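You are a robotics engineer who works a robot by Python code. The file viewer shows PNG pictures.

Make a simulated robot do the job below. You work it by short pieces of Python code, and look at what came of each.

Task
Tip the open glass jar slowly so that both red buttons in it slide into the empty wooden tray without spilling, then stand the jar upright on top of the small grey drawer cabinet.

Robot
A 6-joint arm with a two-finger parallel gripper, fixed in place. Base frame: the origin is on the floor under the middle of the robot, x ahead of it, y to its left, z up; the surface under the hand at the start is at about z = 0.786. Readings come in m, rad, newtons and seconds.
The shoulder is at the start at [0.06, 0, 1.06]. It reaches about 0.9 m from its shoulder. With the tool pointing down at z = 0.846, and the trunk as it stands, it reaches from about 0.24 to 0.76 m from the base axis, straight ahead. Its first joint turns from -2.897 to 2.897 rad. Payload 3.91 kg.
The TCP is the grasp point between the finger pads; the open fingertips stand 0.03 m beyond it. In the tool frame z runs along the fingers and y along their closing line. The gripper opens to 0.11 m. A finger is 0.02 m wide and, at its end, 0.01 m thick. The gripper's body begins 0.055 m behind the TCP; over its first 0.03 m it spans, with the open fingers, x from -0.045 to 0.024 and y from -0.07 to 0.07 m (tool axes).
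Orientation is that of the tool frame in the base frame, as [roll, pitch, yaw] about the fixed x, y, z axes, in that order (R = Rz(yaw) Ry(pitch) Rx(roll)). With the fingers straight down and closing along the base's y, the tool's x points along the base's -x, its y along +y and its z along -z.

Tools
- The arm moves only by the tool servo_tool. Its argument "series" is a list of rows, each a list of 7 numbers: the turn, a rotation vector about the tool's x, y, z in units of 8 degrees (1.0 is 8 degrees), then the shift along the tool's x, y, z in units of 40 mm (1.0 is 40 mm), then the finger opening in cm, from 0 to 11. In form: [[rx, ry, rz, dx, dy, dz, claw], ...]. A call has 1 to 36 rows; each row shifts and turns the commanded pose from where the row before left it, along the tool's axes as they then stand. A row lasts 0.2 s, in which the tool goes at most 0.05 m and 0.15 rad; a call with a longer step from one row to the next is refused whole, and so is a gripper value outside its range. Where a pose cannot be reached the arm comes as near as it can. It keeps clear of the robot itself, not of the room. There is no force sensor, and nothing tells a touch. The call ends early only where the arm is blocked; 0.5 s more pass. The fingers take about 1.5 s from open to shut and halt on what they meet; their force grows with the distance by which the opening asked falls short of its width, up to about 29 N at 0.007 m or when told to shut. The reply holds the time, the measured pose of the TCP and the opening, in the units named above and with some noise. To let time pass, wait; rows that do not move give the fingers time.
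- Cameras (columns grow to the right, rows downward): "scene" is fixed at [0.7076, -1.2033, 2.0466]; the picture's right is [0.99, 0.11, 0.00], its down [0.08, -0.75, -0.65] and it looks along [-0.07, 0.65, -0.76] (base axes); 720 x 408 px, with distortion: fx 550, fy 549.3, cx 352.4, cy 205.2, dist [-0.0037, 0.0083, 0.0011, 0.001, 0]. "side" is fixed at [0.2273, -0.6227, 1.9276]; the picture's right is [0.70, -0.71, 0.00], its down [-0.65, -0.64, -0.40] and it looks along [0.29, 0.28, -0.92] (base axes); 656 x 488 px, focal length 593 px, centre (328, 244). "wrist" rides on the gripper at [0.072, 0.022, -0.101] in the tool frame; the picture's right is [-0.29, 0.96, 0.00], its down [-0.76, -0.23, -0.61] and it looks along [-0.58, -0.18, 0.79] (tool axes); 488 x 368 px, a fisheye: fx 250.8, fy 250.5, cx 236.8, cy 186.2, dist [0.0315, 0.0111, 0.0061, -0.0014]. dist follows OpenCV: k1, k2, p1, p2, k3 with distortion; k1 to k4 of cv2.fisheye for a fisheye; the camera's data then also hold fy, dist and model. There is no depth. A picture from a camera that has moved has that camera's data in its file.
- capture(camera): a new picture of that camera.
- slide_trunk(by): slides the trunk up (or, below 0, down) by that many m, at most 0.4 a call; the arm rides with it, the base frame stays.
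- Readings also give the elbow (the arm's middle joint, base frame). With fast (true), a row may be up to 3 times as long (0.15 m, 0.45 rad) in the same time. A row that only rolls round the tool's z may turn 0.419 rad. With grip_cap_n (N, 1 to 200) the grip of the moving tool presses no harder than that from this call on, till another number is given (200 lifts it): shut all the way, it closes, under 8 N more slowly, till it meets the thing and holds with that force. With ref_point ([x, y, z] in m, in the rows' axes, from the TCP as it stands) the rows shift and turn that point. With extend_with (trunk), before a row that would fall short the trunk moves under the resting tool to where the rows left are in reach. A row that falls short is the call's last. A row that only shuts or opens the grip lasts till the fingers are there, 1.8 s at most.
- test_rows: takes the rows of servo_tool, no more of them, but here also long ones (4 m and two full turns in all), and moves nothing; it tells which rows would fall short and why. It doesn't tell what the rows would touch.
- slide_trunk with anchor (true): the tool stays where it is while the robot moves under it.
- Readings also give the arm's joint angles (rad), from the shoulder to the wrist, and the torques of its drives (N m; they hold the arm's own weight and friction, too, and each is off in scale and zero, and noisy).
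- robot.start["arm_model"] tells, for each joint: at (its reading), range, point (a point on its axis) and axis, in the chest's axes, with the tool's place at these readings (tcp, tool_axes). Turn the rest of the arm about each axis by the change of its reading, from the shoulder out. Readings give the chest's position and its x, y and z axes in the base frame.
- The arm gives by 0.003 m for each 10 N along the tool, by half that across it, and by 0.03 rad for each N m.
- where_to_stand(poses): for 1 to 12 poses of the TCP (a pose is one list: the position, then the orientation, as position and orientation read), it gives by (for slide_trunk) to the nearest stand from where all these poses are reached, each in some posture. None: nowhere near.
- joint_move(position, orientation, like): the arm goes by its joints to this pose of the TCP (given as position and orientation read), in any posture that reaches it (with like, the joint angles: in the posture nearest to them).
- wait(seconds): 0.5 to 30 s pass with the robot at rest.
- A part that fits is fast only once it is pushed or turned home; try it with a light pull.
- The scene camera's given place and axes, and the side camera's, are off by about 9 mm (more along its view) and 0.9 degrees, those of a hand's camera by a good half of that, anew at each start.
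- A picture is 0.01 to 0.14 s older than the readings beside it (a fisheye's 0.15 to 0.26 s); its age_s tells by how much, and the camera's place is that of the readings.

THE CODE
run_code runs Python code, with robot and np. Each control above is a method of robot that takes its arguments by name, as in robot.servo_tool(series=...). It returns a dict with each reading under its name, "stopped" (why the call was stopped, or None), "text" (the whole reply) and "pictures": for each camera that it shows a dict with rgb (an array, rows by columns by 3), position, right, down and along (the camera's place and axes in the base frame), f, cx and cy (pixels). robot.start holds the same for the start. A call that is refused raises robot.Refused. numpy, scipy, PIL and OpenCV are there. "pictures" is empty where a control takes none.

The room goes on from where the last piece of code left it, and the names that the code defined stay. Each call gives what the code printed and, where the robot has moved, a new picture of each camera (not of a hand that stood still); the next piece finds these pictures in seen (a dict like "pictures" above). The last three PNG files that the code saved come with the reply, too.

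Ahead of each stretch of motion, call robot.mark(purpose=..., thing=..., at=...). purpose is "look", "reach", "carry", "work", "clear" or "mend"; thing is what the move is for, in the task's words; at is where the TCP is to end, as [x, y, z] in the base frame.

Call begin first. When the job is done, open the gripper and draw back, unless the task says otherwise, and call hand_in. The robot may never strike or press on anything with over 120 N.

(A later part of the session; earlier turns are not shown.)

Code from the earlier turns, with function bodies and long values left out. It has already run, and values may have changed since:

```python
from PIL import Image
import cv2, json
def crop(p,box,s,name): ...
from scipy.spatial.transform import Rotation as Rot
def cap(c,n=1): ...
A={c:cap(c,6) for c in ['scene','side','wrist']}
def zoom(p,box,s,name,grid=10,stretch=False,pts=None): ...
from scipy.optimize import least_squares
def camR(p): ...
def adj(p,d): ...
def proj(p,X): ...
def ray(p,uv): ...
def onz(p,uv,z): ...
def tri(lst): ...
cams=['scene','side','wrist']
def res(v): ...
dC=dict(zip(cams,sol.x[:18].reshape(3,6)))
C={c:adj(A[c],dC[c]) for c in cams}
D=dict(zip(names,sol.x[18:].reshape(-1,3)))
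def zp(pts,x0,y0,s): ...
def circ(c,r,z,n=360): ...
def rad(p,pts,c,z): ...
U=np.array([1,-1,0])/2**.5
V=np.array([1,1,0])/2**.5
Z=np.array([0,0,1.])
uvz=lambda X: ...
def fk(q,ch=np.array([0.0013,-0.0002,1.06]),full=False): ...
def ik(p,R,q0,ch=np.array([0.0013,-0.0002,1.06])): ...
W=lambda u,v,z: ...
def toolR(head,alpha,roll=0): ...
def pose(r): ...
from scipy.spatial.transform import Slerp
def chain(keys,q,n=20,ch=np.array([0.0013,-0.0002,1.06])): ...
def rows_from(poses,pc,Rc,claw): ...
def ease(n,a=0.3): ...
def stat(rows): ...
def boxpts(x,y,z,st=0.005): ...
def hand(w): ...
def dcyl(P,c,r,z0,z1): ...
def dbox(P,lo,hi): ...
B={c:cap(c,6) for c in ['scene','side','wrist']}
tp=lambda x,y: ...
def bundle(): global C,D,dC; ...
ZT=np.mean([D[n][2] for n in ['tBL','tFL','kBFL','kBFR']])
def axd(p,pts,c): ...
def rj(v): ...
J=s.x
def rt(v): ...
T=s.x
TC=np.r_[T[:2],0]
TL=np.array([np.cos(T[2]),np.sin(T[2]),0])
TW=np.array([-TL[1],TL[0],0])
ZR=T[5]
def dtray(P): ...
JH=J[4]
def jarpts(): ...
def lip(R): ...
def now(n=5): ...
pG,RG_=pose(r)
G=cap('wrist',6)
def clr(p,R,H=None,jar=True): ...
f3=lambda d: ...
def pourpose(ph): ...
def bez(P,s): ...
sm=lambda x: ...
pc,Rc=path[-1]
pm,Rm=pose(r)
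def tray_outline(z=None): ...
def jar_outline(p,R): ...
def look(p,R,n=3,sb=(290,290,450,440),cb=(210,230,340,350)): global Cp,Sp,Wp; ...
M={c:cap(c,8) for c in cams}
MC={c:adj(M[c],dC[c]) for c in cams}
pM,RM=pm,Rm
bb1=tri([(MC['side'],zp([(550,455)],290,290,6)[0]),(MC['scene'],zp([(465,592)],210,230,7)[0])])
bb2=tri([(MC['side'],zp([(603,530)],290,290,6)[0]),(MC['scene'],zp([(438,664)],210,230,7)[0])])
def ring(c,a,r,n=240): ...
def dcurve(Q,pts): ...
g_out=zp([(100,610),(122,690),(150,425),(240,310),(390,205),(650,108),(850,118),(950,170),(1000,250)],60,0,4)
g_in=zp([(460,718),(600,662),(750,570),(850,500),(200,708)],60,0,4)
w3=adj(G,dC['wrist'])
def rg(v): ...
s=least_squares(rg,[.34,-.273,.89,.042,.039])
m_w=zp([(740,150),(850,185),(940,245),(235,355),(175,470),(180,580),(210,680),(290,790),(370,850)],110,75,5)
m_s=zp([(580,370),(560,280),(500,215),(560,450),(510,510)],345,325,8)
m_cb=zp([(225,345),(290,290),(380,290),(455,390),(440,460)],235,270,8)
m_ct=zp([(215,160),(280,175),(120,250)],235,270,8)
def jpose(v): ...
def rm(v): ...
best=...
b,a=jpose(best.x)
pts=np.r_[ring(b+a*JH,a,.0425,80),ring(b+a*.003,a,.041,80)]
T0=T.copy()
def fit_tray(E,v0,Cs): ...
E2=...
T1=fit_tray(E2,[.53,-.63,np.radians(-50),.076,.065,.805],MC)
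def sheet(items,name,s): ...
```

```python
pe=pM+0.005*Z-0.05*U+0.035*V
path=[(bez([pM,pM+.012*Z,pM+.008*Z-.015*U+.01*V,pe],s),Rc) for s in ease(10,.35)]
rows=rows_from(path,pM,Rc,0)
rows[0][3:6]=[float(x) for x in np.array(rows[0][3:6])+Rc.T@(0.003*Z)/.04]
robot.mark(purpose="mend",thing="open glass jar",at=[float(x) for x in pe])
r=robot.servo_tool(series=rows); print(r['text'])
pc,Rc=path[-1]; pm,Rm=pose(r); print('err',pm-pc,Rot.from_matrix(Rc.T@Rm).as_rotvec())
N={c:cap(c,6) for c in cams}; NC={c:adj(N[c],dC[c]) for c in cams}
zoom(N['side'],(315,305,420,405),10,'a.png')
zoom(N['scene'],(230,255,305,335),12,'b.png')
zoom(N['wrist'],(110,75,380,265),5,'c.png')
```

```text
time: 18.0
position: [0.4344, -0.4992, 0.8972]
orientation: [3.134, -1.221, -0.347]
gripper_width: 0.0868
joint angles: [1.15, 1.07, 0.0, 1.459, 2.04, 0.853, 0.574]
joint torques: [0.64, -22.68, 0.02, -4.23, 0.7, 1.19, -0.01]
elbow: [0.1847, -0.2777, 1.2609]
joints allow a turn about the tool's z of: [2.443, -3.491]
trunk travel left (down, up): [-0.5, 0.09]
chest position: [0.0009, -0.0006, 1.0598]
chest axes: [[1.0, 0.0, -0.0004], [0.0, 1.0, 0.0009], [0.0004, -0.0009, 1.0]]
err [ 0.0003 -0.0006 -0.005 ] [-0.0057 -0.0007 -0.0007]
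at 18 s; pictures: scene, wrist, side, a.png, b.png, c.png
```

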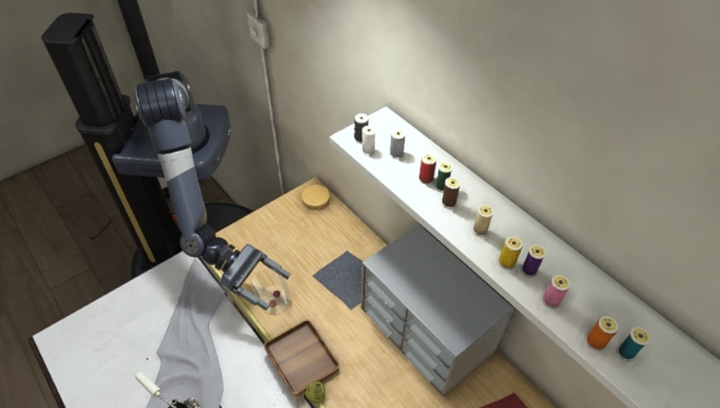

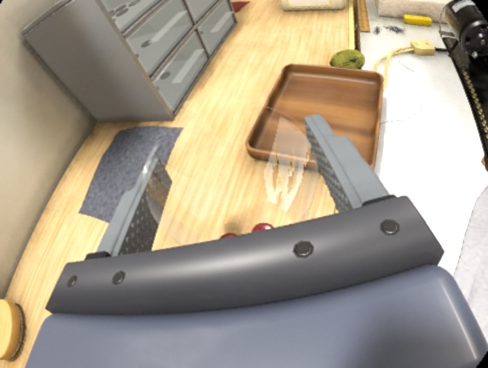

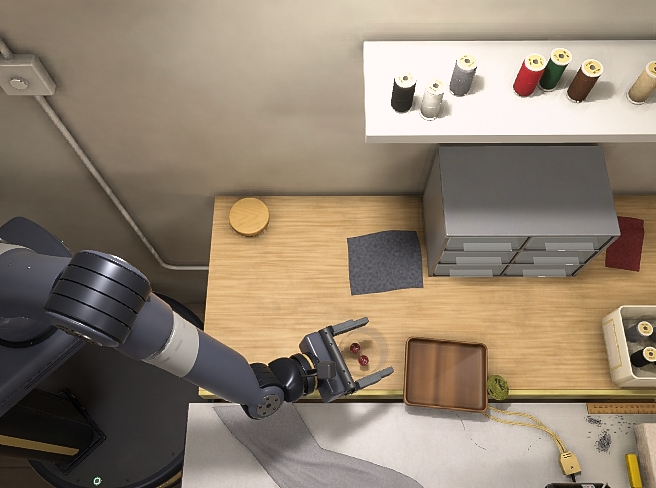

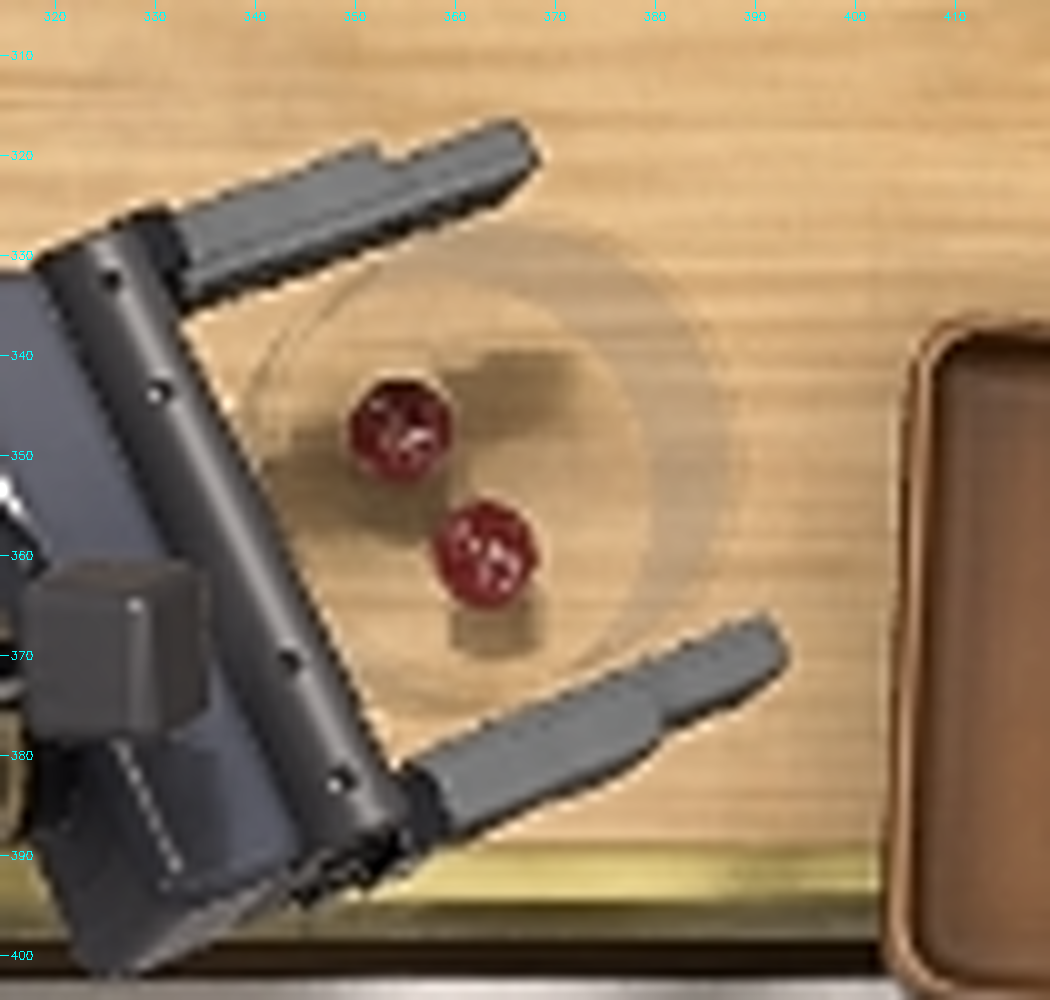

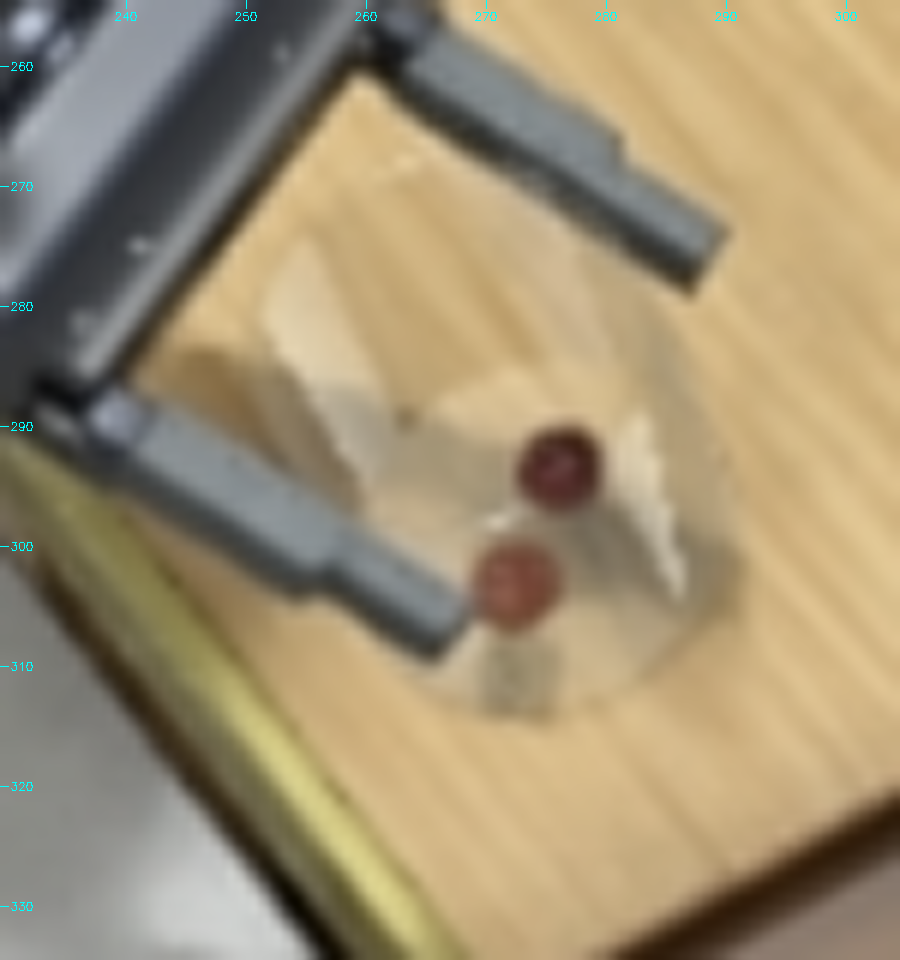

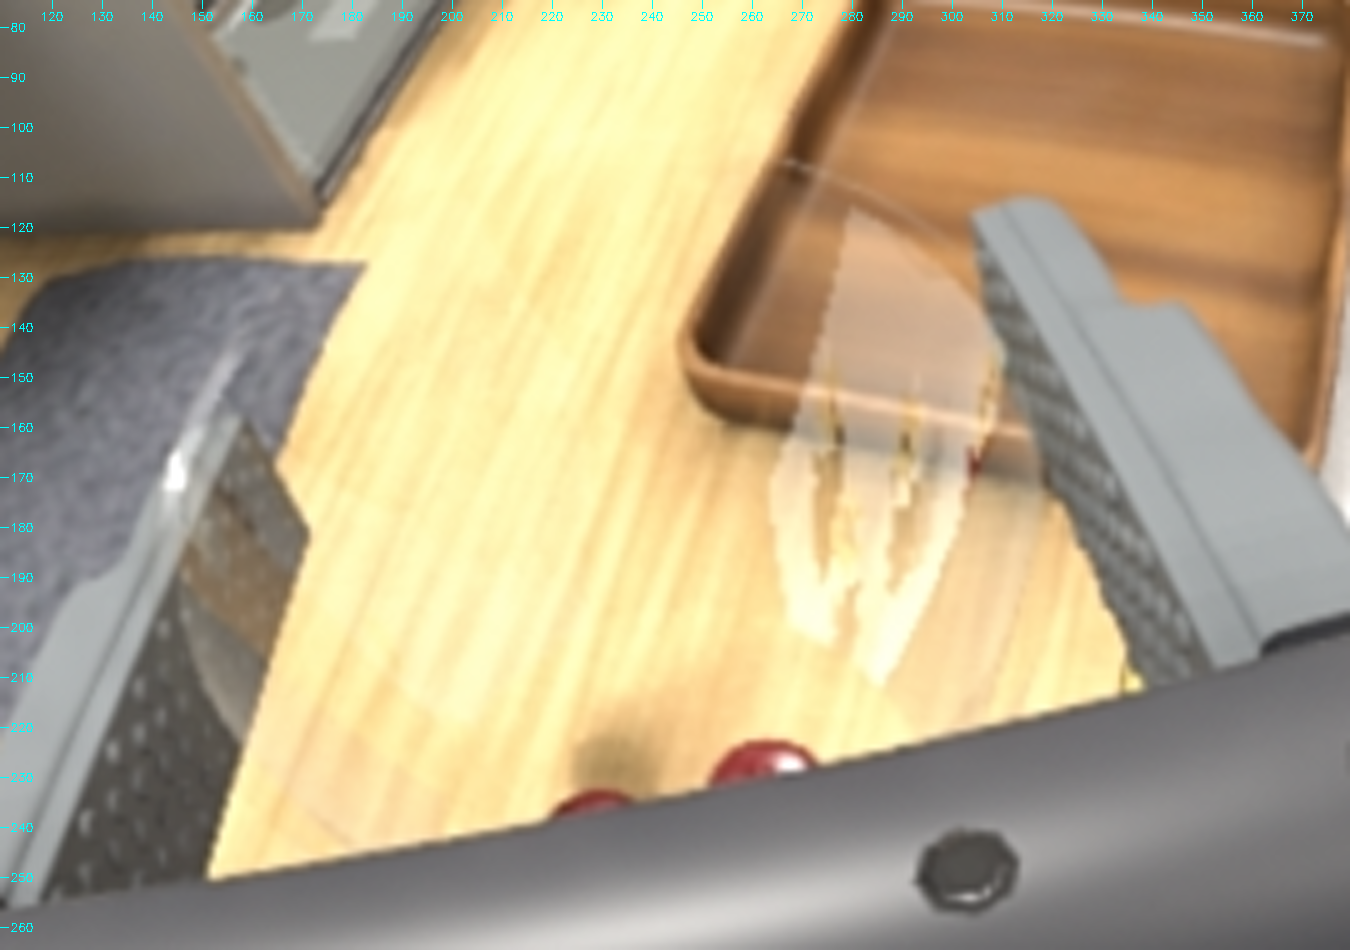

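```python
pc=pc+np.array([0,0,-0.0042])   # rows run on from the last commanded pose
pN,RN=pm,Rm
n_b1=tri([(NC['side'],zp([(401,430)],315,305,10)[0]),(NC['scene'],zp([(559,468)],230,255,12)[0])])
n_b2=tri([(NC['side'],zp([(486,554)],315,305,10)[0]),(NC['scene'],zp([(517,585)],230,255,12)[0])])
print(uvz(n_b1),uvz(n_b2))
n_st=zp([(735,440),(715,330),(640,250),(560,222),(470,225),(700,570),(640,645)],315,305,10)
n_sf=zp([(650,480),(620,370),(540,300),(440,280),(600,630)],315,305,10)
n_sb=zp([(380,260),(290,340),(250,410)],315,305,10)
n_cb=zp([(400,680),(480,716),(560,718),(660,680),(730,610),(745,540)],230,255,12)
n_w=zp([(780,158),(860,190),(945,248),(235,350),(190,420),(168,490),(180,590),(210,685),(290,790),(370,850)],110,75,5)
def rn(v):
    b,a=jpose(v); top=ring(b+a*JH,a,v[5]); bot=ring(b+a*.003,a,v[5]-.001); fl=ring(b+a*.006,a,v[5]-.0035)
    return np.r_[dcurve(proj(NC['wrist'],top),n_w)/2,dcurve(proj(NC['side'],top),n_st),dcurve(proj(NC['side'],fl),n_sf)*.5,dcurve(proj(NC['side'],bot),n_sb)*.5,dcurve(proj(NC['scene'],bot),n_cb),((n_b1-b)@a-.0078)*700,((n_b2-b)@a-.0078)*700]
s=least_squares(rn,np.r_[b+pN-pM,a[0]/a[2],a[1]/a[2],.0425],loss='soft_l1',x_scale=[.01,.01,.01,.1,.1,.01])
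b,a=jpose(s.x); print(s.cost,s.x[5],np.round(s.fun,1)); print('bottom',uvz(b),'axis',uvz(a),'tilt',np.degrees(np.arccos(a[2])))
jb,ja=RN.T@(b-pN),RN.T@a; print(jb,ja)
# buttons in the jar's own frame before and now
print('button offsets from axis now',[np.linalg.norm(np.cross(x-b,a)) for x in (n_b1,n_b2)],'start',[np.linalg.norm(D[n][:2]-J[:2]) for n in('b1','b2')])
pts=np.r_[ring(b+a*JH,a,s.x[5],80),ring(b+a*.003,a,s.x[5]-.001,80)]
zoom(N['side'],(315,305,420,405),10,'a.png',pts=proj(NC['side'],pts))
zoom(N['scene'],(230,255,305,335),12,'b.png',pts=proj(NC['scene'],pts))
zoom(N['wrist'],(110,75,380,265),5,'c.png',pts=proj(NC['wrist'],pts))
```

```text
[ 0.6458 -0.0235  0.8176] [ 0.6614 -0.0456  0.813 ]
7.863103356870814 0.040016977476546874 [0.3 0.3 0.3 0.4 0.2 0.4 0.9 0.9 0.3 0.5 1.7 0.  0.5 0.2 0.  2.2 1.3 0.5 0.  0.2 0.5 0.  1.6 0.9 1.  2.  0.7 0.1 0.  0.5 0.1 0.1 0. ]
bottom [ 0.6577 -0.0314  0.8076] axis [ 0.0479 -0.1653  0.9851] tilt 9.912415632592962
[-0.0828 -0.0143  0.0343] [ 0.9162  0.1728 -0.3615]
button offsets from axis now [np.float64(0.015559537713806184), np.float64(0.013506337784788516)] start [np.float64(0.013893353853484301), np.float64(0.013763892581983565)]
at 18 s; pictures: a.png, b.png, c.png
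```

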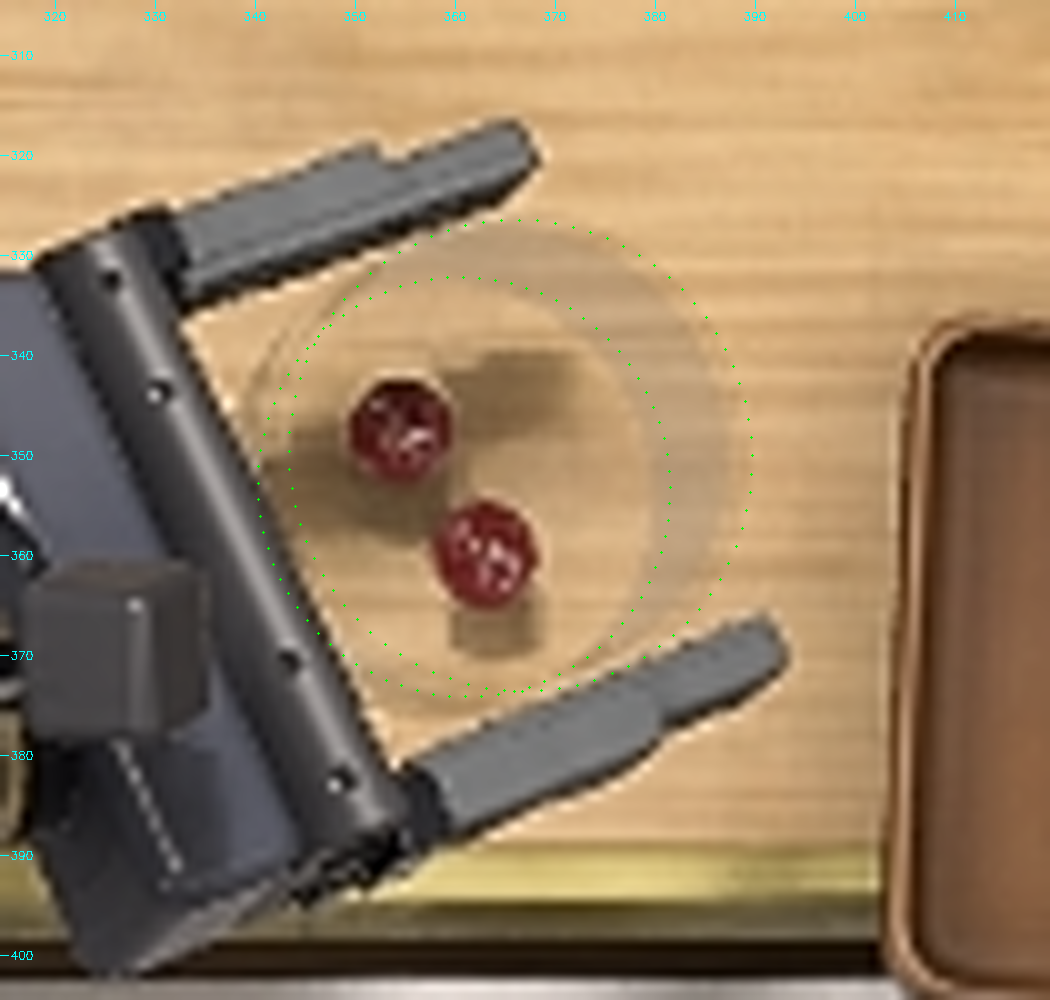

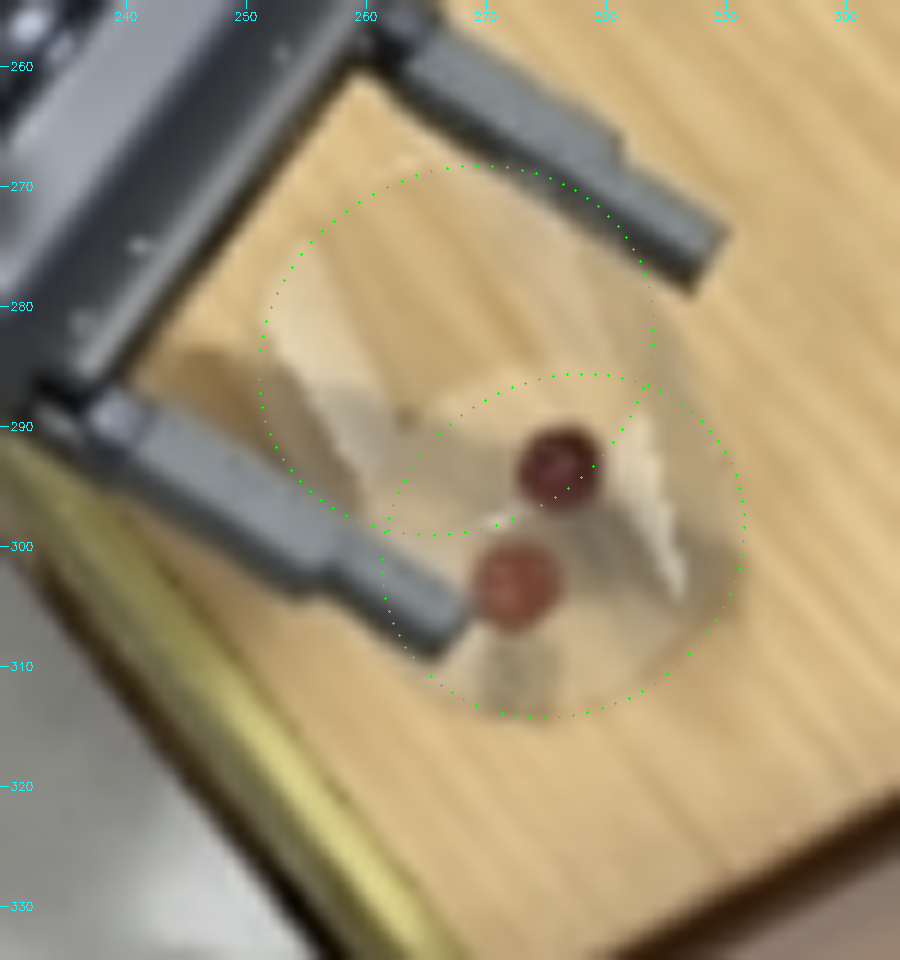

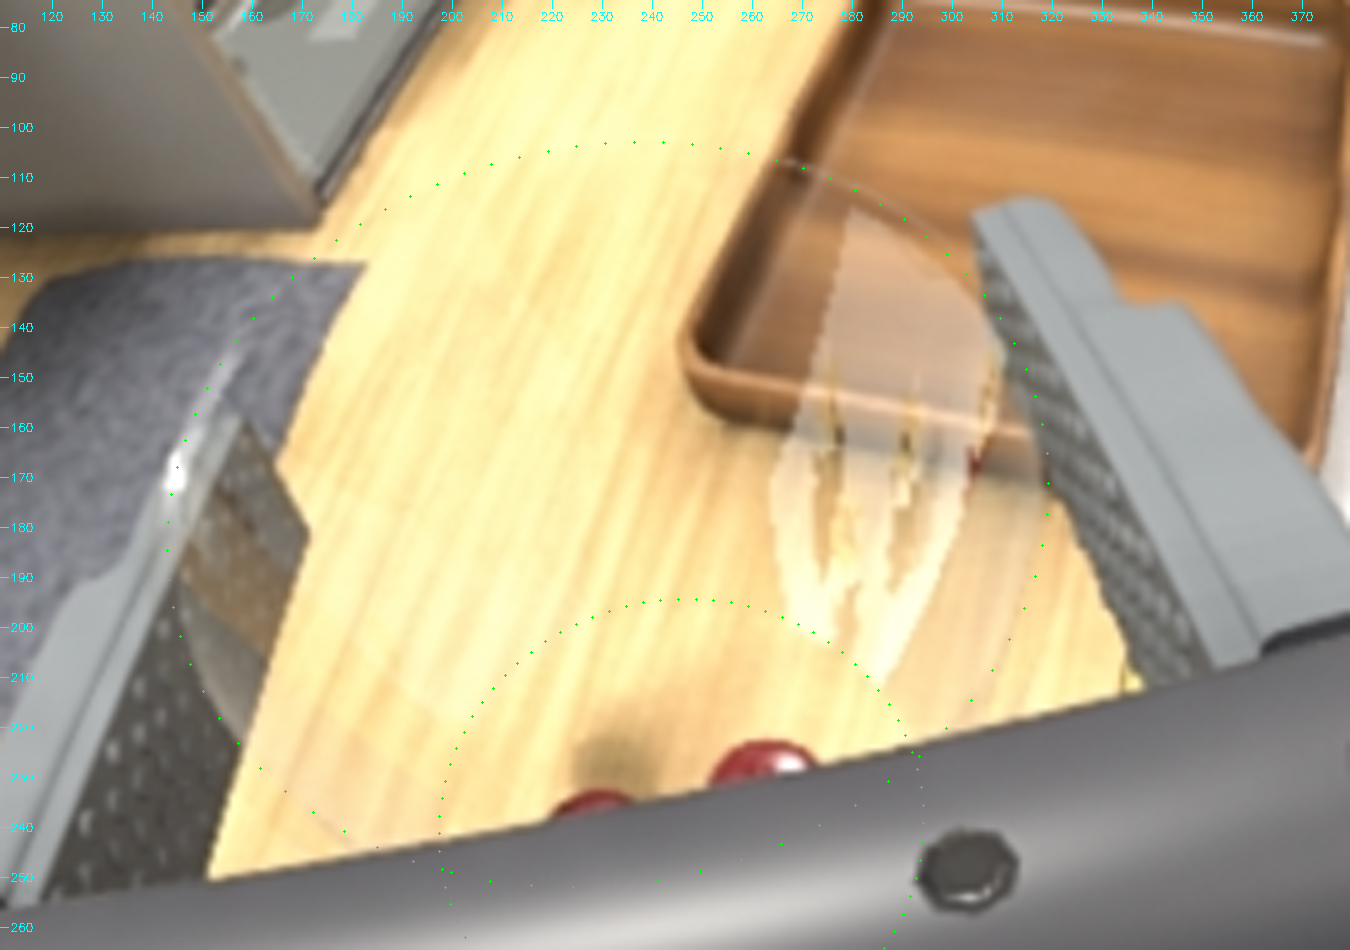

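```python
def upright(R,ja):
    a=R@ja; ax=np.cross(a,Z); return Rot.from_rotvec(ax/np.linalg.norm(ax)*np.arccos(a@Z)).as_matrix()@R
Rset=upright(toolR(35,20),ja); bset=W(.50,.12,ZT+.0005)
sl=Slerp([0,1],Rot.from_matrix([Rc,Rset]))
path=[]
for s in ease(18,.35):
    R=sl(sm(s/.75)).as_matrix(); bb=bez([b,b+(bset-b)*.5+.012*Z,bset+.03*Z,bset+.02*Z,bset],s); path.append((bb-R@jb,R))
    print(uvz(bb),'low %.3f'%ring(bb,R@ja,.042)[:,2].min(),end=' | ')
rows=rows_from(path,pN,Rc,0); stat(rows)
robot.mark(purpose="mend",thing="open glass jar",at=[float(x) for x in path[-1][0]])
r=robot.servo_tool(series=rows); print(r['text'])
pc,Rc=path[-1]; pm,Rm=pose(r); print('err',pm-pc,Rot.from_matrix(Rc.T@Rm).as_rotvec())
def snap(n=4):
    global N,NC
    N={c:cap(c,n) for c in cams}; NC={c:adj(N[c],dC[c]) for c in cams}
def around(cam,X,h,s,name,pts=None,stretch=False):
    c=proj(NC[cam],X)[0].astype(int); Hh,Ww=N[cam]['rgb'].shape[:2]
    x0=int(np.clip(c[0]-h,0,Ww-2*h)); y0=int(np.clip(c[1]-h,0,Hh-2*h)); print(name,cam,'box',x0,y0,'scale',s)
    zoom(N[cam],(x0,y0,x0+2*h,y0+2*h),s,name,pts=None if pts is None else proj(NC[cam],pts),stretch=stretch)
def reds(cam,X,h=40):
    c=proj(NC[cam],X)[0]; f=N[cam]['f32']; m=((f[...,0]>1.45*f[...,1])&(f[...,2]>.78*f[...,1])&(f[...,0]-f[...,1]>22)).astype(np.uint8)
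    m=cv2.morphologyEx(m,cv2.MORPH_CLOSE,np.ones((3,3),np.uint8)); n,l,st,ce=cv2.connectedComponentsWithStats(m)
    return sorted([(ce[i],st[i,4]) for i in range(1,n) if st[i,4]>=10 and np.linalg.norm(ce[i]-c)<h],key=lambda t:t[0][1])
snap(); pts=np.r_[ring(bset+Z*JH,Z,.041,60),ring(bset+Z*.003,Z,.041,60)]
around('side',bset+.05*Z,50,9,'a.png',pts); around('scene',bset+.05*Z,40,11,'b.png',pts)
print(reds('side',bset),reds('scene',bset))
```

```text
[ 0.6566 -0.0304  0.8076] low 0.800 | [ 0.651  -0.025   0.8077] low 0.800 | [ 0.6397 -0.0141  0.8081] low 0.801 | [0.623  0.0019 0.8086] low 0.802 | [0.6026 0.0215 0.8094] low 0.803 | [0.581  0.0423 0.8101] low 0.805 | [0.561  0.0614 0.8106] low 0.806 | [0.5438 0.0779 0.8105] low 0.808 | [0.5296 0.0916 0.8099] low 0.808 | [0.5184 0.1023 0.8084] low 0.807 | [0.5102 0.1102 0.8061] low 0.806 | [0.5047 0.1155 0.803 ] low 0.803 | [0.5017 0.1184 0.799 ] low 0.799 | [0.5004 0.1196 0.7948] low 0.795 | [0.5001 0.1199 0.7911] low 0.791 | [0.5    0.12   0.7884] low 0.788 | [0.5   0.12  0.787] low 0.787 | [0.5    0.12   0.7867] low 0.787 | 18 rows; max turn 0.040 rad, max shift 0.032 m
time: 21.7
position: [0.4382, -0.2676, 0.8772]
orientation: [2.695, -1.16, 0.237]
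gripper_width: 0.0868
joint angles: [0.853, 0.974, 0.0, 2.056, 2.506, 1.114, -0.117]
joint torques: [0.75, -17.6, -0.13, -0.77, 0.05, 1.43, -0.07]
elbow: [0.2456, -0.2159, 1.2913]
joints allow a turn about the tool's z of: [2.967, -2.793]
trunk travel left (down, up): [-0.5, 0.09]
chest position: [0.001, -0.0001, 1.0598]
chest axes: [[1.0, 0.0, -0.0006], [0.0, 1.0, 0.0005], [0.0006, -0.0005, 1.0]]
err [ 0.001  -0.0005 -0.0003] [-0.004   0.0007  0.0019]
a.png side box 228 222 scale 9
b.png scene box 249 186 scale 11
[(array([274.2791, 276.5581]), np.int32(43))] [(array([288.25, 239.25]), np.int32(12))]
at 22 s; pictures: scene, wrist, side, a.png, b.png
```

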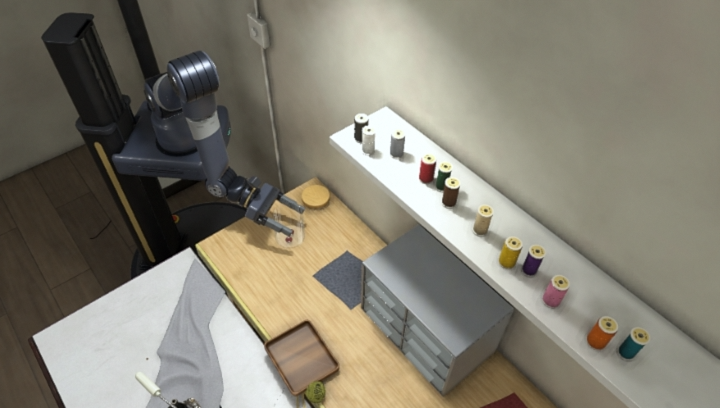

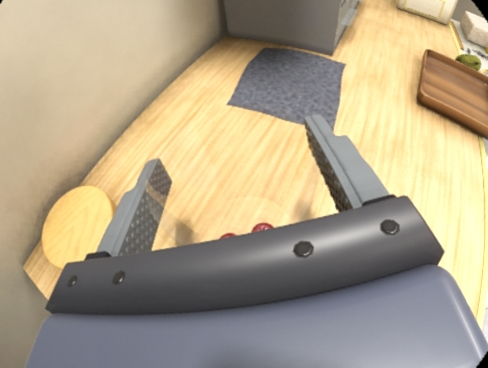

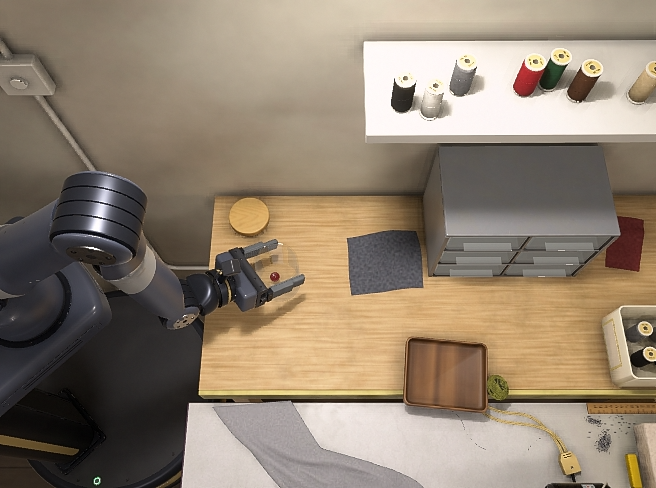

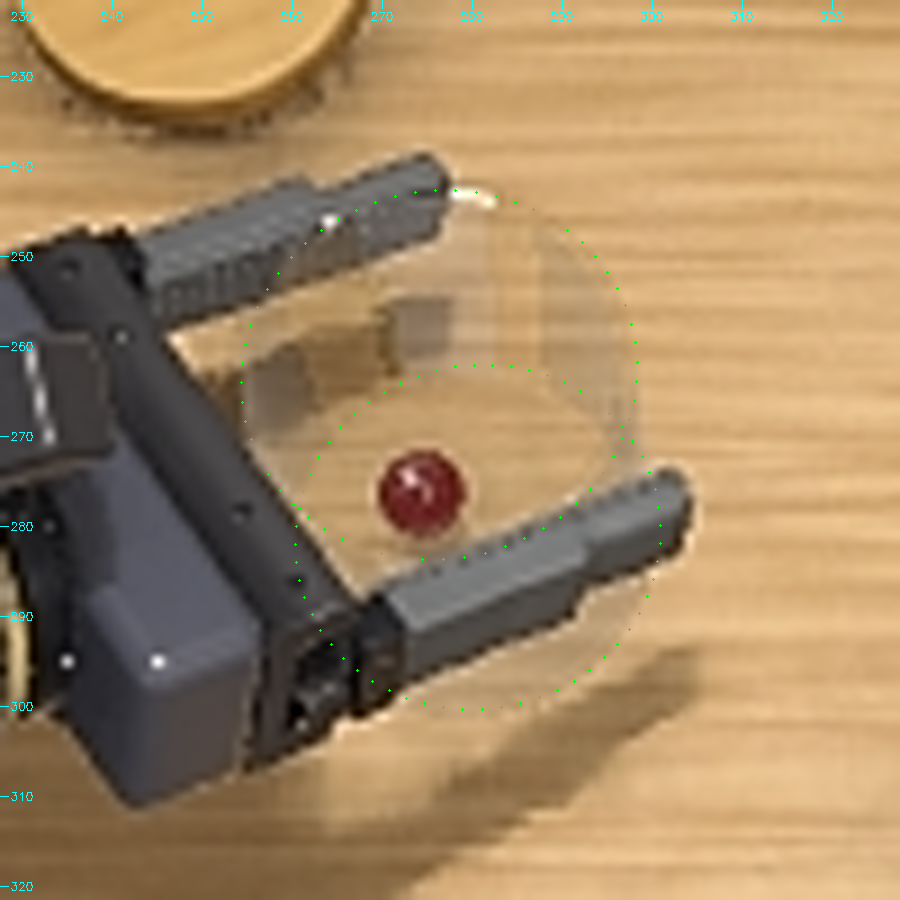

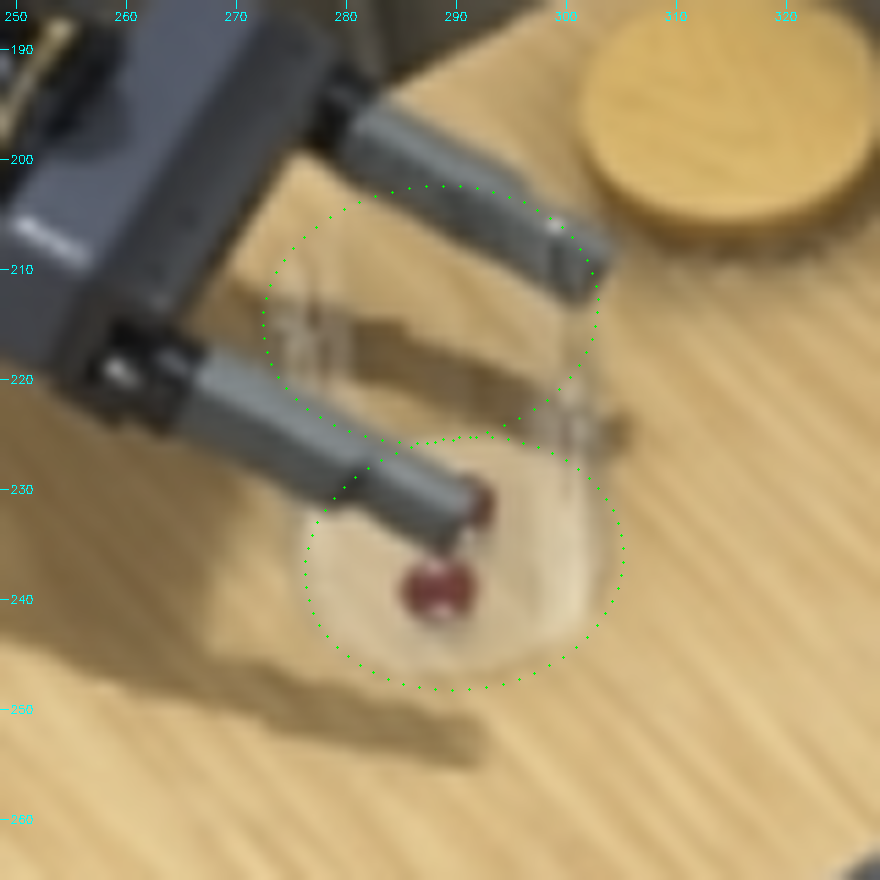

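```python
def ell_res(c,ax,ra,rc,S_):
    o=[]
    for p,pts in S_:
        for q in pts:
            d=ray(p,q); e=p['position']-c
            f=lambda x:(x-ax*(x@ax))/ra+ax*(x@ax)/rc
            d2,e2=f(d),f(e); d2/=np.linalg.norm(d2); o.append((np.linalg.norm(e2-d2*(e2@d2))-1)*20)
    return np.array(o)
sh=lambda pts,off:np.array(pts,float)-[off,0]
Y0=[(C['side'],zp([(128,300),(150,215),(210,155),(300,132),(390,150),(460,215),(485,300),(470,390),(410,470),(320,500),(220,470),(150,395)],430,361,14)),
(C['scene'],zp([(145,300),(165,230),(220,175),(295,155),(365,180),(408,250),(405,330),(350,395),(270,412),(180,385)],278,343,14)),
(C['w2'],zp([(105,150),(135,85),(215,53),(300,70),(370,130),(395,200),(375,265),(310,305)],415,0,11))]
Y1=[(MC['side'],zp(sh([(800,270),(820,205),(860,157),(910,143),(980,160),(1040,205),(1085,280),(1100,350),(1092,420),(1050,480),(1000,500),(930,490),(860,450),(812,370)],636),475,364,14)),
(MC['scene'],zp(sh([(720,330),(740,260),(790,200),(870,175),(940,195),(980,260),(990,330),(970,410),(920,465),(860,475),(790,450),(735,395)],566),295,368,14)),
(MC['wrist'],zp(sh([(530,290),(560,220),(640,165),(760,130),(860,135),(930,180),(955,240),(935,310)],501),297,58,11))]
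def fit_ell(Y,c0,fix=None):
    def f(v):
        c,ax=jpose(v); ra,rc=fix if fix else v[5:7]; return ell_res(c,ax,ra,rc,Y)
    s=min((least_squares(f,np.r_[c0,x,y,.024,.017],x_scale=[.01]*3+[.3,.3,.01,.01]) for x in(-.6,0,.6) for y in(-.6,0,.6)),key=lambda s:s.cost)
    c,ax=jpose(s.x); ra,rc=fix if fix else s.x[5:7]
    print('c',uvz(c),'axis',uvz(ax),'tilt %.0f'%np.degrees(np.arccos(ax[2])),ra,rc,'cost %.1f'%s.cost,'low',c[2]-np.sqrt(ra**2*(1-ax[2]**2)+rc**2*ax[2]**2)); return c,ax,ra,rc
y0=fit_ell(Y0,W(.828,-.087,.803)); y1=fit_ell(Y1,W(.915,-.095,.805))
zoom(N['wrist'],(400,30,488,140),9,'a.png')
zoom(MC['wrist'] if False else M['wrist'],(240,55,380,125),9,'b.png')
```

```text
c [ 0.8261 -0.0858  0.7998] axis [-0.332  -0.0895  0.939 ] tilt 20 0.023631179563811586 0.016925554114057523 cost 4.0 low 0.7819097834740637
c [ 0.9086 -0.0937  0.8049] axis [0.619  0.1922 0.7615] tilt 40 0.02343708856986317 0.01636467439677449 cost 6.7 low 0.7852178683182673
at 22 s; pictures: a.png, b.png
```

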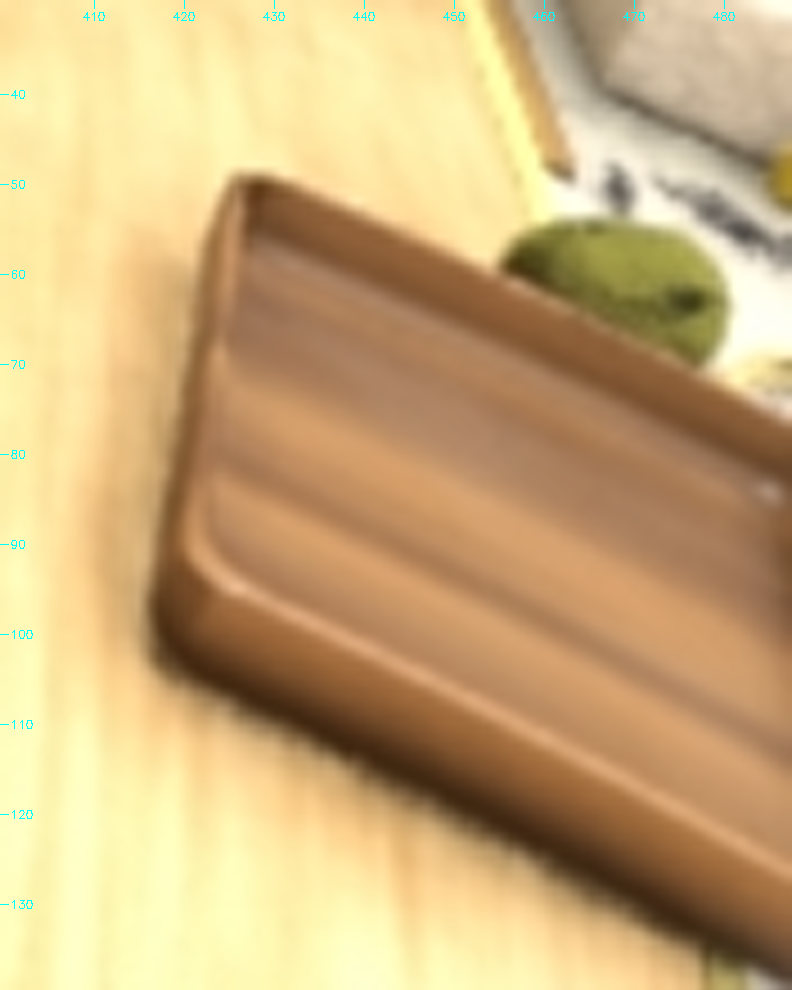

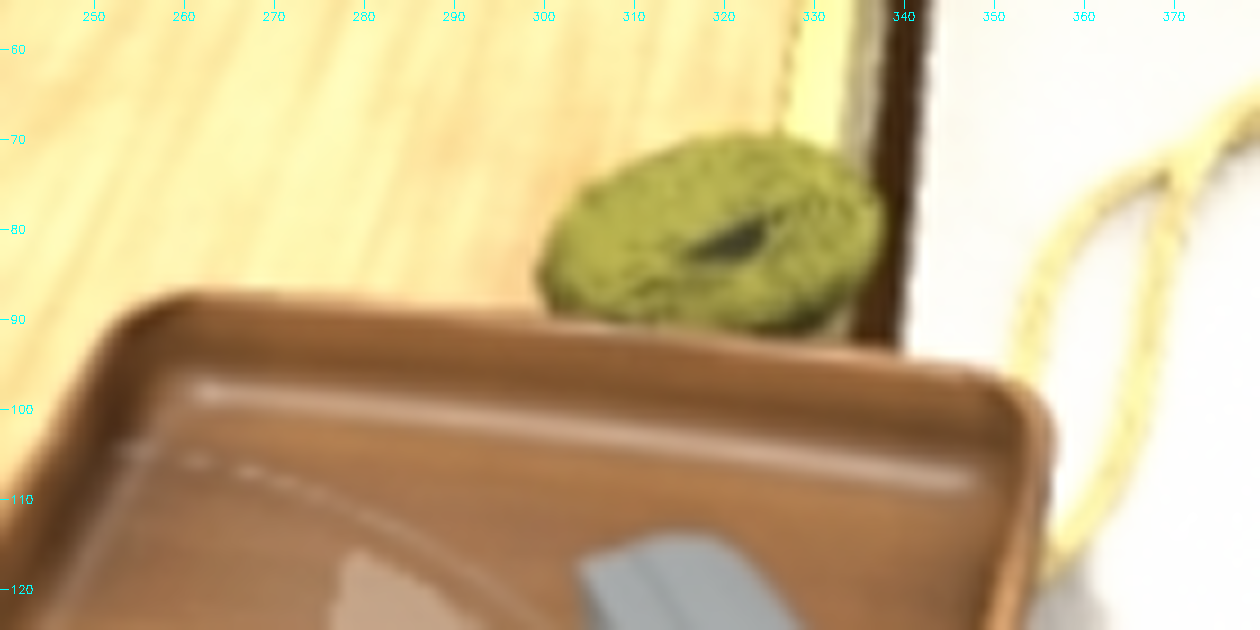

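```python
def set_tray(Tv):
    global T,TC,TL,TW,ZR
    T=np.array(Tv); TC=np.r_[T[:2],0]; TL=np.array([np.cos(T[2]),np.sin(T[2]),0]); TW=np.array([-TL[1],TL[0],0]); ZR=T[5]
T1[3:]=[.077,.0647,.805]; set_tray(T1); T0[3:]=T1[3:]
def wallpose(c,ang,lean,ztip):
    L=np.cos(np.radians(ang))*U+np.sin(np.radians(ang))*V; Wd=np.cross(Z,L); l=np.radians(lean)
    z=-Z*np.cos(l)+L*np.sin(l); R=np.c_[Wd,np.cross(z,Wd),z]
    tip=np.r_[c[:2],0]-L*(.0745-np.tan(l)*.005)+ztip*Z
    return tip-.03*z,R
ang1=np.degrees(T1[2])+45; ang0=np.degrees(T0[2])+45
ph,Rh=wallpose(T1,ang1,8,.835)
Jn=bset.copy()
pa=pm-.0015*Z
sl=Slerp([0,1],Rot.from_matrix([Rc,Rh]))
h35=np.cos(np.radians(35))*U+np.sin(np.radians(35))*V
path=[]; claws=[]; q=np.array(r['joint angles']); ch=np.array(r['chest position'])
for s in ease(24,.25):
    p=bez([pa,pa+.09*Z-.02*h35,pa+(ph-pa)*.35+.11*Z,ph+.05*Z,ph],s); R=sl(sm((s-.12)/.83)).as_matrix()
    w=11 if s<.3 else 2.6
    path.append((p,R)); claws.append(w); q,e=ik(p,R,q,ch); P=p+hand(.11 if s<.8 else .03)@R.T
    print('%.2f'%s,uvz(p),np.round(q,2),'e %.4f jar %.3f'%(e,dcyl(P,Jn,.043,ZT,ZT+JH).min()),'tray %.3f cab %.3f'%(dtray(P).min(),dbox(P,(.799,.118,.78),(1.096,.31,.9922)).min()))
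rows=rows_from(path,pa,Rc,claws); stat(rows)
for s in np.linspace(0,1,6):
    p,R=wallpose(T1[:2]+(T0[:2]-T1[:2])*s,ang1+(ang0-ang1)*s,8*(1-s),.796); q,e=ik(p,R,q,ch); P=p+hand(.01)@R.T
    print(uvz(p),np.round(q,2),'e %.4f jar %.3f'%(e,dcyl(P,Jn,.043,ZT,ZT+JH).min()))
```

```text
0.00 [0.4989 0.1205 0.8766] [ 0.86  0.98  0.    2.05  2.49  1.11 -0.11] e 0.0000 jar 0.009 tray 0.057 cab 0.239
0.02 [0.4982 0.1199 0.8811] [ 0.86  0.96  0.    2.06  2.49  1.1  -0.11] e 0.0000 jar 0.010 tray 0.061 cab 0.240
0.04 [0.4975 0.1184 0.8896] [ 0.87  0.93  0.    2.07  2.48  1.09 -0.09] e 0.0000 jar 0.009 tray 0.070 cab 0.241
0.08 [0.4981 0.1155 0.9012] [ 0.88  0.89  0.    2.08  2.46  1.07 -0.07] e 0.0000 jar 0.006 tray 0.082 cab 0.240
0.13 [0.5014 0.1108 0.914 ] [ 0.89  0.85  0.    2.08  2.42  1.03 -0.03] e 0.0000 jar 0.001 tray 0.094 cab 0.238
0.18 [0.5081 0.1043 0.9258] [0.91 0.8  0.   2.06 2.37 0.98 0.02] e 0.0000 jar 0.004 tray 0.107 cab 0.232
0.23 [0.5181 0.0961 0.9353] [0.93 0.76 0.   2.02 2.27 0.89 0.09] e 0.0000 jar 0.011 tray 0.115 cab 0.223
0.29 [0.5307 0.0866 0.9423] [0.95 0.73 0.   1.96 2.14 0.79 0.19] e 0.0000 jar 0.015 tray 0.119 cab 0.212
0.34 [0.5458 0.0758 0.9468] [0.97 0.71 0.   1.88 1.95 0.7  0.33] e 0.0000 jar 0.017 tray 0.121 cab 0.198
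0.39 [0.5628 0.0638 0.9491] [0.98 0.7  0.   1.78 1.69 0.62 0.53] e 0.0000 jar 0.016 tray 0.120 cab 0.184
0.45 [0.5814 0.0508 0.9491] [0.98 0.72 0.   1.67 1.39 0.58 0.77] e 0.0000 jar 0.016 tray 0.118 cab 0.171
0.50 [0.6011 0.0371 0.9471] [0.98 0.75 0.   1.54 1.07 0.59 1.01] e 0.0000 jar 0.034 tray 0.114 cab 0.159
0.55 [0.6213 0.0229 0.9431] [0.97 0.8  0.   1.41 0.79 0.65 1.22] e 0.0000 jar 0.054 tray 0.109 cab 0.150
0.61 [0.6417 0.0086 0.9374] [0.96 0.86 0.   1.26 0.56 0.73 1.37] e 0.0000 jar 0.075 tray 0.103 cab 0.144
0.66 [ 0.6617 -0.0055  0.9302] [0.95 0.94 0.   1.11 0.38 0.83 1.46] e 0.0000 jar 0.096 tray 0.097 cab 0.135
0.71 [ 0.6806 -0.019   0.9216] [0.95 1.02 0.   0.96 0.25 0.93 1.51] e 0.0000 jar 0.118 tray 0.090 cab 0.113
0.77 [ 0.6979 -0.0315  0.912 ] [0.94 1.1  0.   0.81 0.15 1.03 1.53] e 0.0000 jar 0.140 tray 0.082 cab 0.097
0.82 [ 0.713  -0.0425  0.9016] [0.93 1.18 0.   0.67 0.08 1.12 1.53] e 0.0000 jar 0.157 tray 0.068 cab 0.088
0.87 [ 0.725  -0.0513  0.8908] [0.93 1.26 0.   0.54 0.03 1.19 1.53] e 0.0000 jar 0.168 tray 0.057 cab 0.085
0.92 [ 0.7328 -0.0571  0.8808] [0.93 1.32 0.   0.46 0.01 1.23 1.52] e 0.0000 jar 0.172 tray 0.046 cab 0.086
0.96 [ 0.7366 -0.06    0.873 ] [0.93 1.35 0.   0.41 0.01 1.24 1.52] e 0.0000 jar 0.174 tray 0.038 cab 0.087
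0.98 [ 0.7379 -0.061   0.8678] [0.94 1.36 0.   0.4  0.01 1.24 1.52] e 0.0000 jar 0.174 tray 0.032 cab 0.088
1.00 [ 0.7381 -0.0611  0.8652] [0.94 1.37 0.   0.4  0.01 1.24 1.52] e 0.0000 jar 0.173 tray 0.030 cab 0.088
1.00 [ 0.7381 -0.0611  0.8647] [0.94 1.37 0.   0.4  0.01 1.24 1.52] e 0.0000 jar 0.173 tray 0.029 cab 0.088
24 rows; max turn 0.128 rad, max shift 0.026 m
[ 0.7381 -0.0611  0.8257] [0.94 1.43 0.   0.39 0.01 1.18 1.52] e 0.0000 jar 0.166
[ 0.7086 -0.0471  0.8258] [ 0.92  1.32  0.    0.61 -0.01  1.09  1.63] e 0.0000 jar 0.136
[ 0.6797 -0.0334  0.8259] [ 0.9   1.25  0.    0.78 -0.02  1.03  1.73] e 0.0000 jar 0.108
[ 0.6512 -0.0199  0.826 ] [ 0.88  1.18  0.    0.92 -0.02  0.99  1.84] e 0.0000 jar 0.081
[ 0.6233 -0.0067  0.826 ] [ 0.87  1.12  0.    1.04 -0.01  0.95  1.94] e 0.0000 jar 0.056
[0.5958 0.0061 0.826 ] [ 0.85  1.07  0.    1.15 -0.    0.92  2.03] e 0.0000 jar 0.032
at 22 s; pictures: none, as the robot has not moved
```

```python
path=[]; claws=[]; q=np.array(r['joint angles']); mins=[]
for s in ease(25,.25):
    p=bez([pa,pa+.10*Z-.055*h35,pa+(ph-pa)*.2+.16*Z-.02*V,ph+.06*Z,ph],s); R=sl(sm((s-.14)/.82)).as_matrix()
    path.append((p,R)); claws.append(11 if s<.35 else 2.6); q,e=ik(p,R,q,ch); P=p+hand(.11 if s<.85 else .03)@R.T
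    mins.append([dcyl(P,Jn,.043,ZT,ZT+JH).min(),e,q[5]])
print(np.round(np.array(mins).T,3))
rows=rows_from(path,pa,Rc,claws); stat(rows)
assert min(m[0] for m in mins)>.008
robot.mark(purpose="mend",thing="open glass jar",at=[float(x) for x in pa])
r=robot.servo_tool(series=rows_from([(pa,Rc)],pm,Rc,0)+[[0,0,0,0,0,0,11]]); print(r['gripper_width'],r['position'])
assert r['gripper_width']>.105
robot.mark(purpose="mend",thing="wooden tray",at=[float(x) for x in ph])
r=robot.servo_tool(series=rows); print(r['text'])
pc,Rc=path[-1]; pm,Rm=pose(r); print('err',pm-pc,Rot.from_matrix(Rc.T@Rm).as_rotvec())
snap()
zoom(N['wrist'],(60,0,420,280),4,'a.png',pts=proj(NC['wrist'],tray_outline()),grid=20)
around('side',Jn+.05*Z,45,10,'b.png',np.r_[ring(bset+Z*JH,Z,.041,60),ring(bset+Z*.003,Z,.041,60)])
```

```text
[[0.009 0.01  0.009 0.007 0.003 0.012 0.023 0.032 0.037 0.039 0.039 0.037 0.044 0.06  0.079 0.101 0.121 0.141 0.159 0.17  0.173 0.174 0.174 0.173 0.173]
 [0.    0.    0.    0.    0.    0.    0.    0.    0.    0.    0.    0.    0.    0.    0.    0.    0.    0.    0.    0.    0.    0.    0.    0.    0.   ]
 [1.111 1.107 1.097 1.079 1.051 1.012 0.943 0.854 0.762 0.681 0.626 0.609 0.632 0.69  0.771 0.862 0.957 1.048 1.129 1.194 1.231 1.241 1.239 1.236 1.235]]
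25 rows; max turn 0.124 rad, max shift 0.027 m
Traceback (most recent call last):
  File "code28", line 9, in <module>
    assert min(m[0] for m in mins)>.008
           ^^^^^^^^^^^^^^^^^^^^^^^^^^^^
AssertionError
at 22 s; pictures: none, as the robot has not moved
```

```python
path=[]; claws=[]; q=np.array(r['joint angles']); mins=[]
for s in ease(25,.25):
    p=bez([pa,pa+.07*Z-.02*h35,pa+.13*Z-.02*h35,pa+(ph-pa)*.5+.14*Z,ph+.05*Z,ph],s); R=sl(sm((s-.16)/.8)).as_matrix()
    path.append((p,R)); claws.append(11 if s<.35 else 2.6); q,e=ik(p,R,q,ch); P=p+hand(.11 if s<.85 else .03)@R.T
    mins.append([dcyl(P,Jn,.043,ZT,ZT+JH).min(),e,q[5]])
print(np.round(np.array(mins).T,3))
rows=rows_from(path,pa,Rc,claws); stat(rows)
assert min(m[0] for m in mins)>.007
robot.mark(purpose="mend",thing="open glass jar",at=[float(x) for x in pa])
r=robot.servo_tool(series=rows_from([(pa,Rc)],pm,Rc,0)+[[0,0,0,0,0,0,11]]); print(r['gripper_width'],r['position'])
assert r['gripper_width']>.105
robot.mark(purpose="mend",thing="wooden tray",at=[float(x) for x in ph])
r=robot.servo_tool(series=rows); print(r['text'])
pc,Rc=path[-1]; pm,Rm=pose(r); print('err',pm-pc,Rot.from_matrix(Rc.T@Rm).as_rotvec())
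snap()
zoom(N['wrist'],(60,0,420,280),4,'a.png',pts=proj(NC['wrist'],tray_outline()),grid=20)
around('side',Jn+.05*Z,45,10,'b.png',np.r_[ring(bset+Z*JH,Z,.041,60),ring(bset+Z*.003,Z,.041,60)])
```

```text
[[0.009 0.01  0.01  0.009 0.008 0.011 0.022 0.03  0.036 0.04  0.041 0.04  0.039 0.051 0.069 0.091 0.114 0.136 0.156 0.169 0.173 0.174 0.174 0.173 0.173]
 [0.    0.    0.    0.    0.    0.    0.    0.    0.    0.    0.    0.    0.    0.    0.    0.    0.    0.    0.    0.    0.    0.    0.    0.    0.   ]
 [1.111 1.105 1.094 1.075 1.048 1.015 0.957 0.87  0.772 0.679 0.61  0.583 0.603 0.663 0.749 0.846 0.946 1.041 1.126 1.193 1.231 1.242 1.239 1.236 1.235]]
25 rows; max turn 0.128 rad, max shift 0.029 m
0.1102 [0.4372, -0.2672, 0.8766]
time: 27.8
position: [0.4777, -0.5649, 0.8644]
orientation: [3.002, 0.0, 0.68]
gripper_width: 0.0262
joint angles: [0.937, 1.363, 0.0, 0.407, 0.007, 1.232, 1.522]
joint torques: [0.15, -26.44, -0.12, -6.42, 0.04, -0.29, -0.01]
elbow: [0.2686, -0.2832, 1.1637]
joints allow a turn about the tool's z of: [1.396, -4.538]
trunk travel left (down, up): [-0.5, 0.09]
chest position: [0.0009, -0.0008, 1.0602]
chest axes: [[1.0, 0.0, -0.0008], [0.0, 1.0, 0.001], [0.0008, -0.001, 1.0]]
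err [-0.001   0.0002 -0.0003] [ 0.     -0.0009  0.0062]
b.png side box 233 227 scale 10
at 28 s; pictures: scene, wrist, side, a.png, b.png
```

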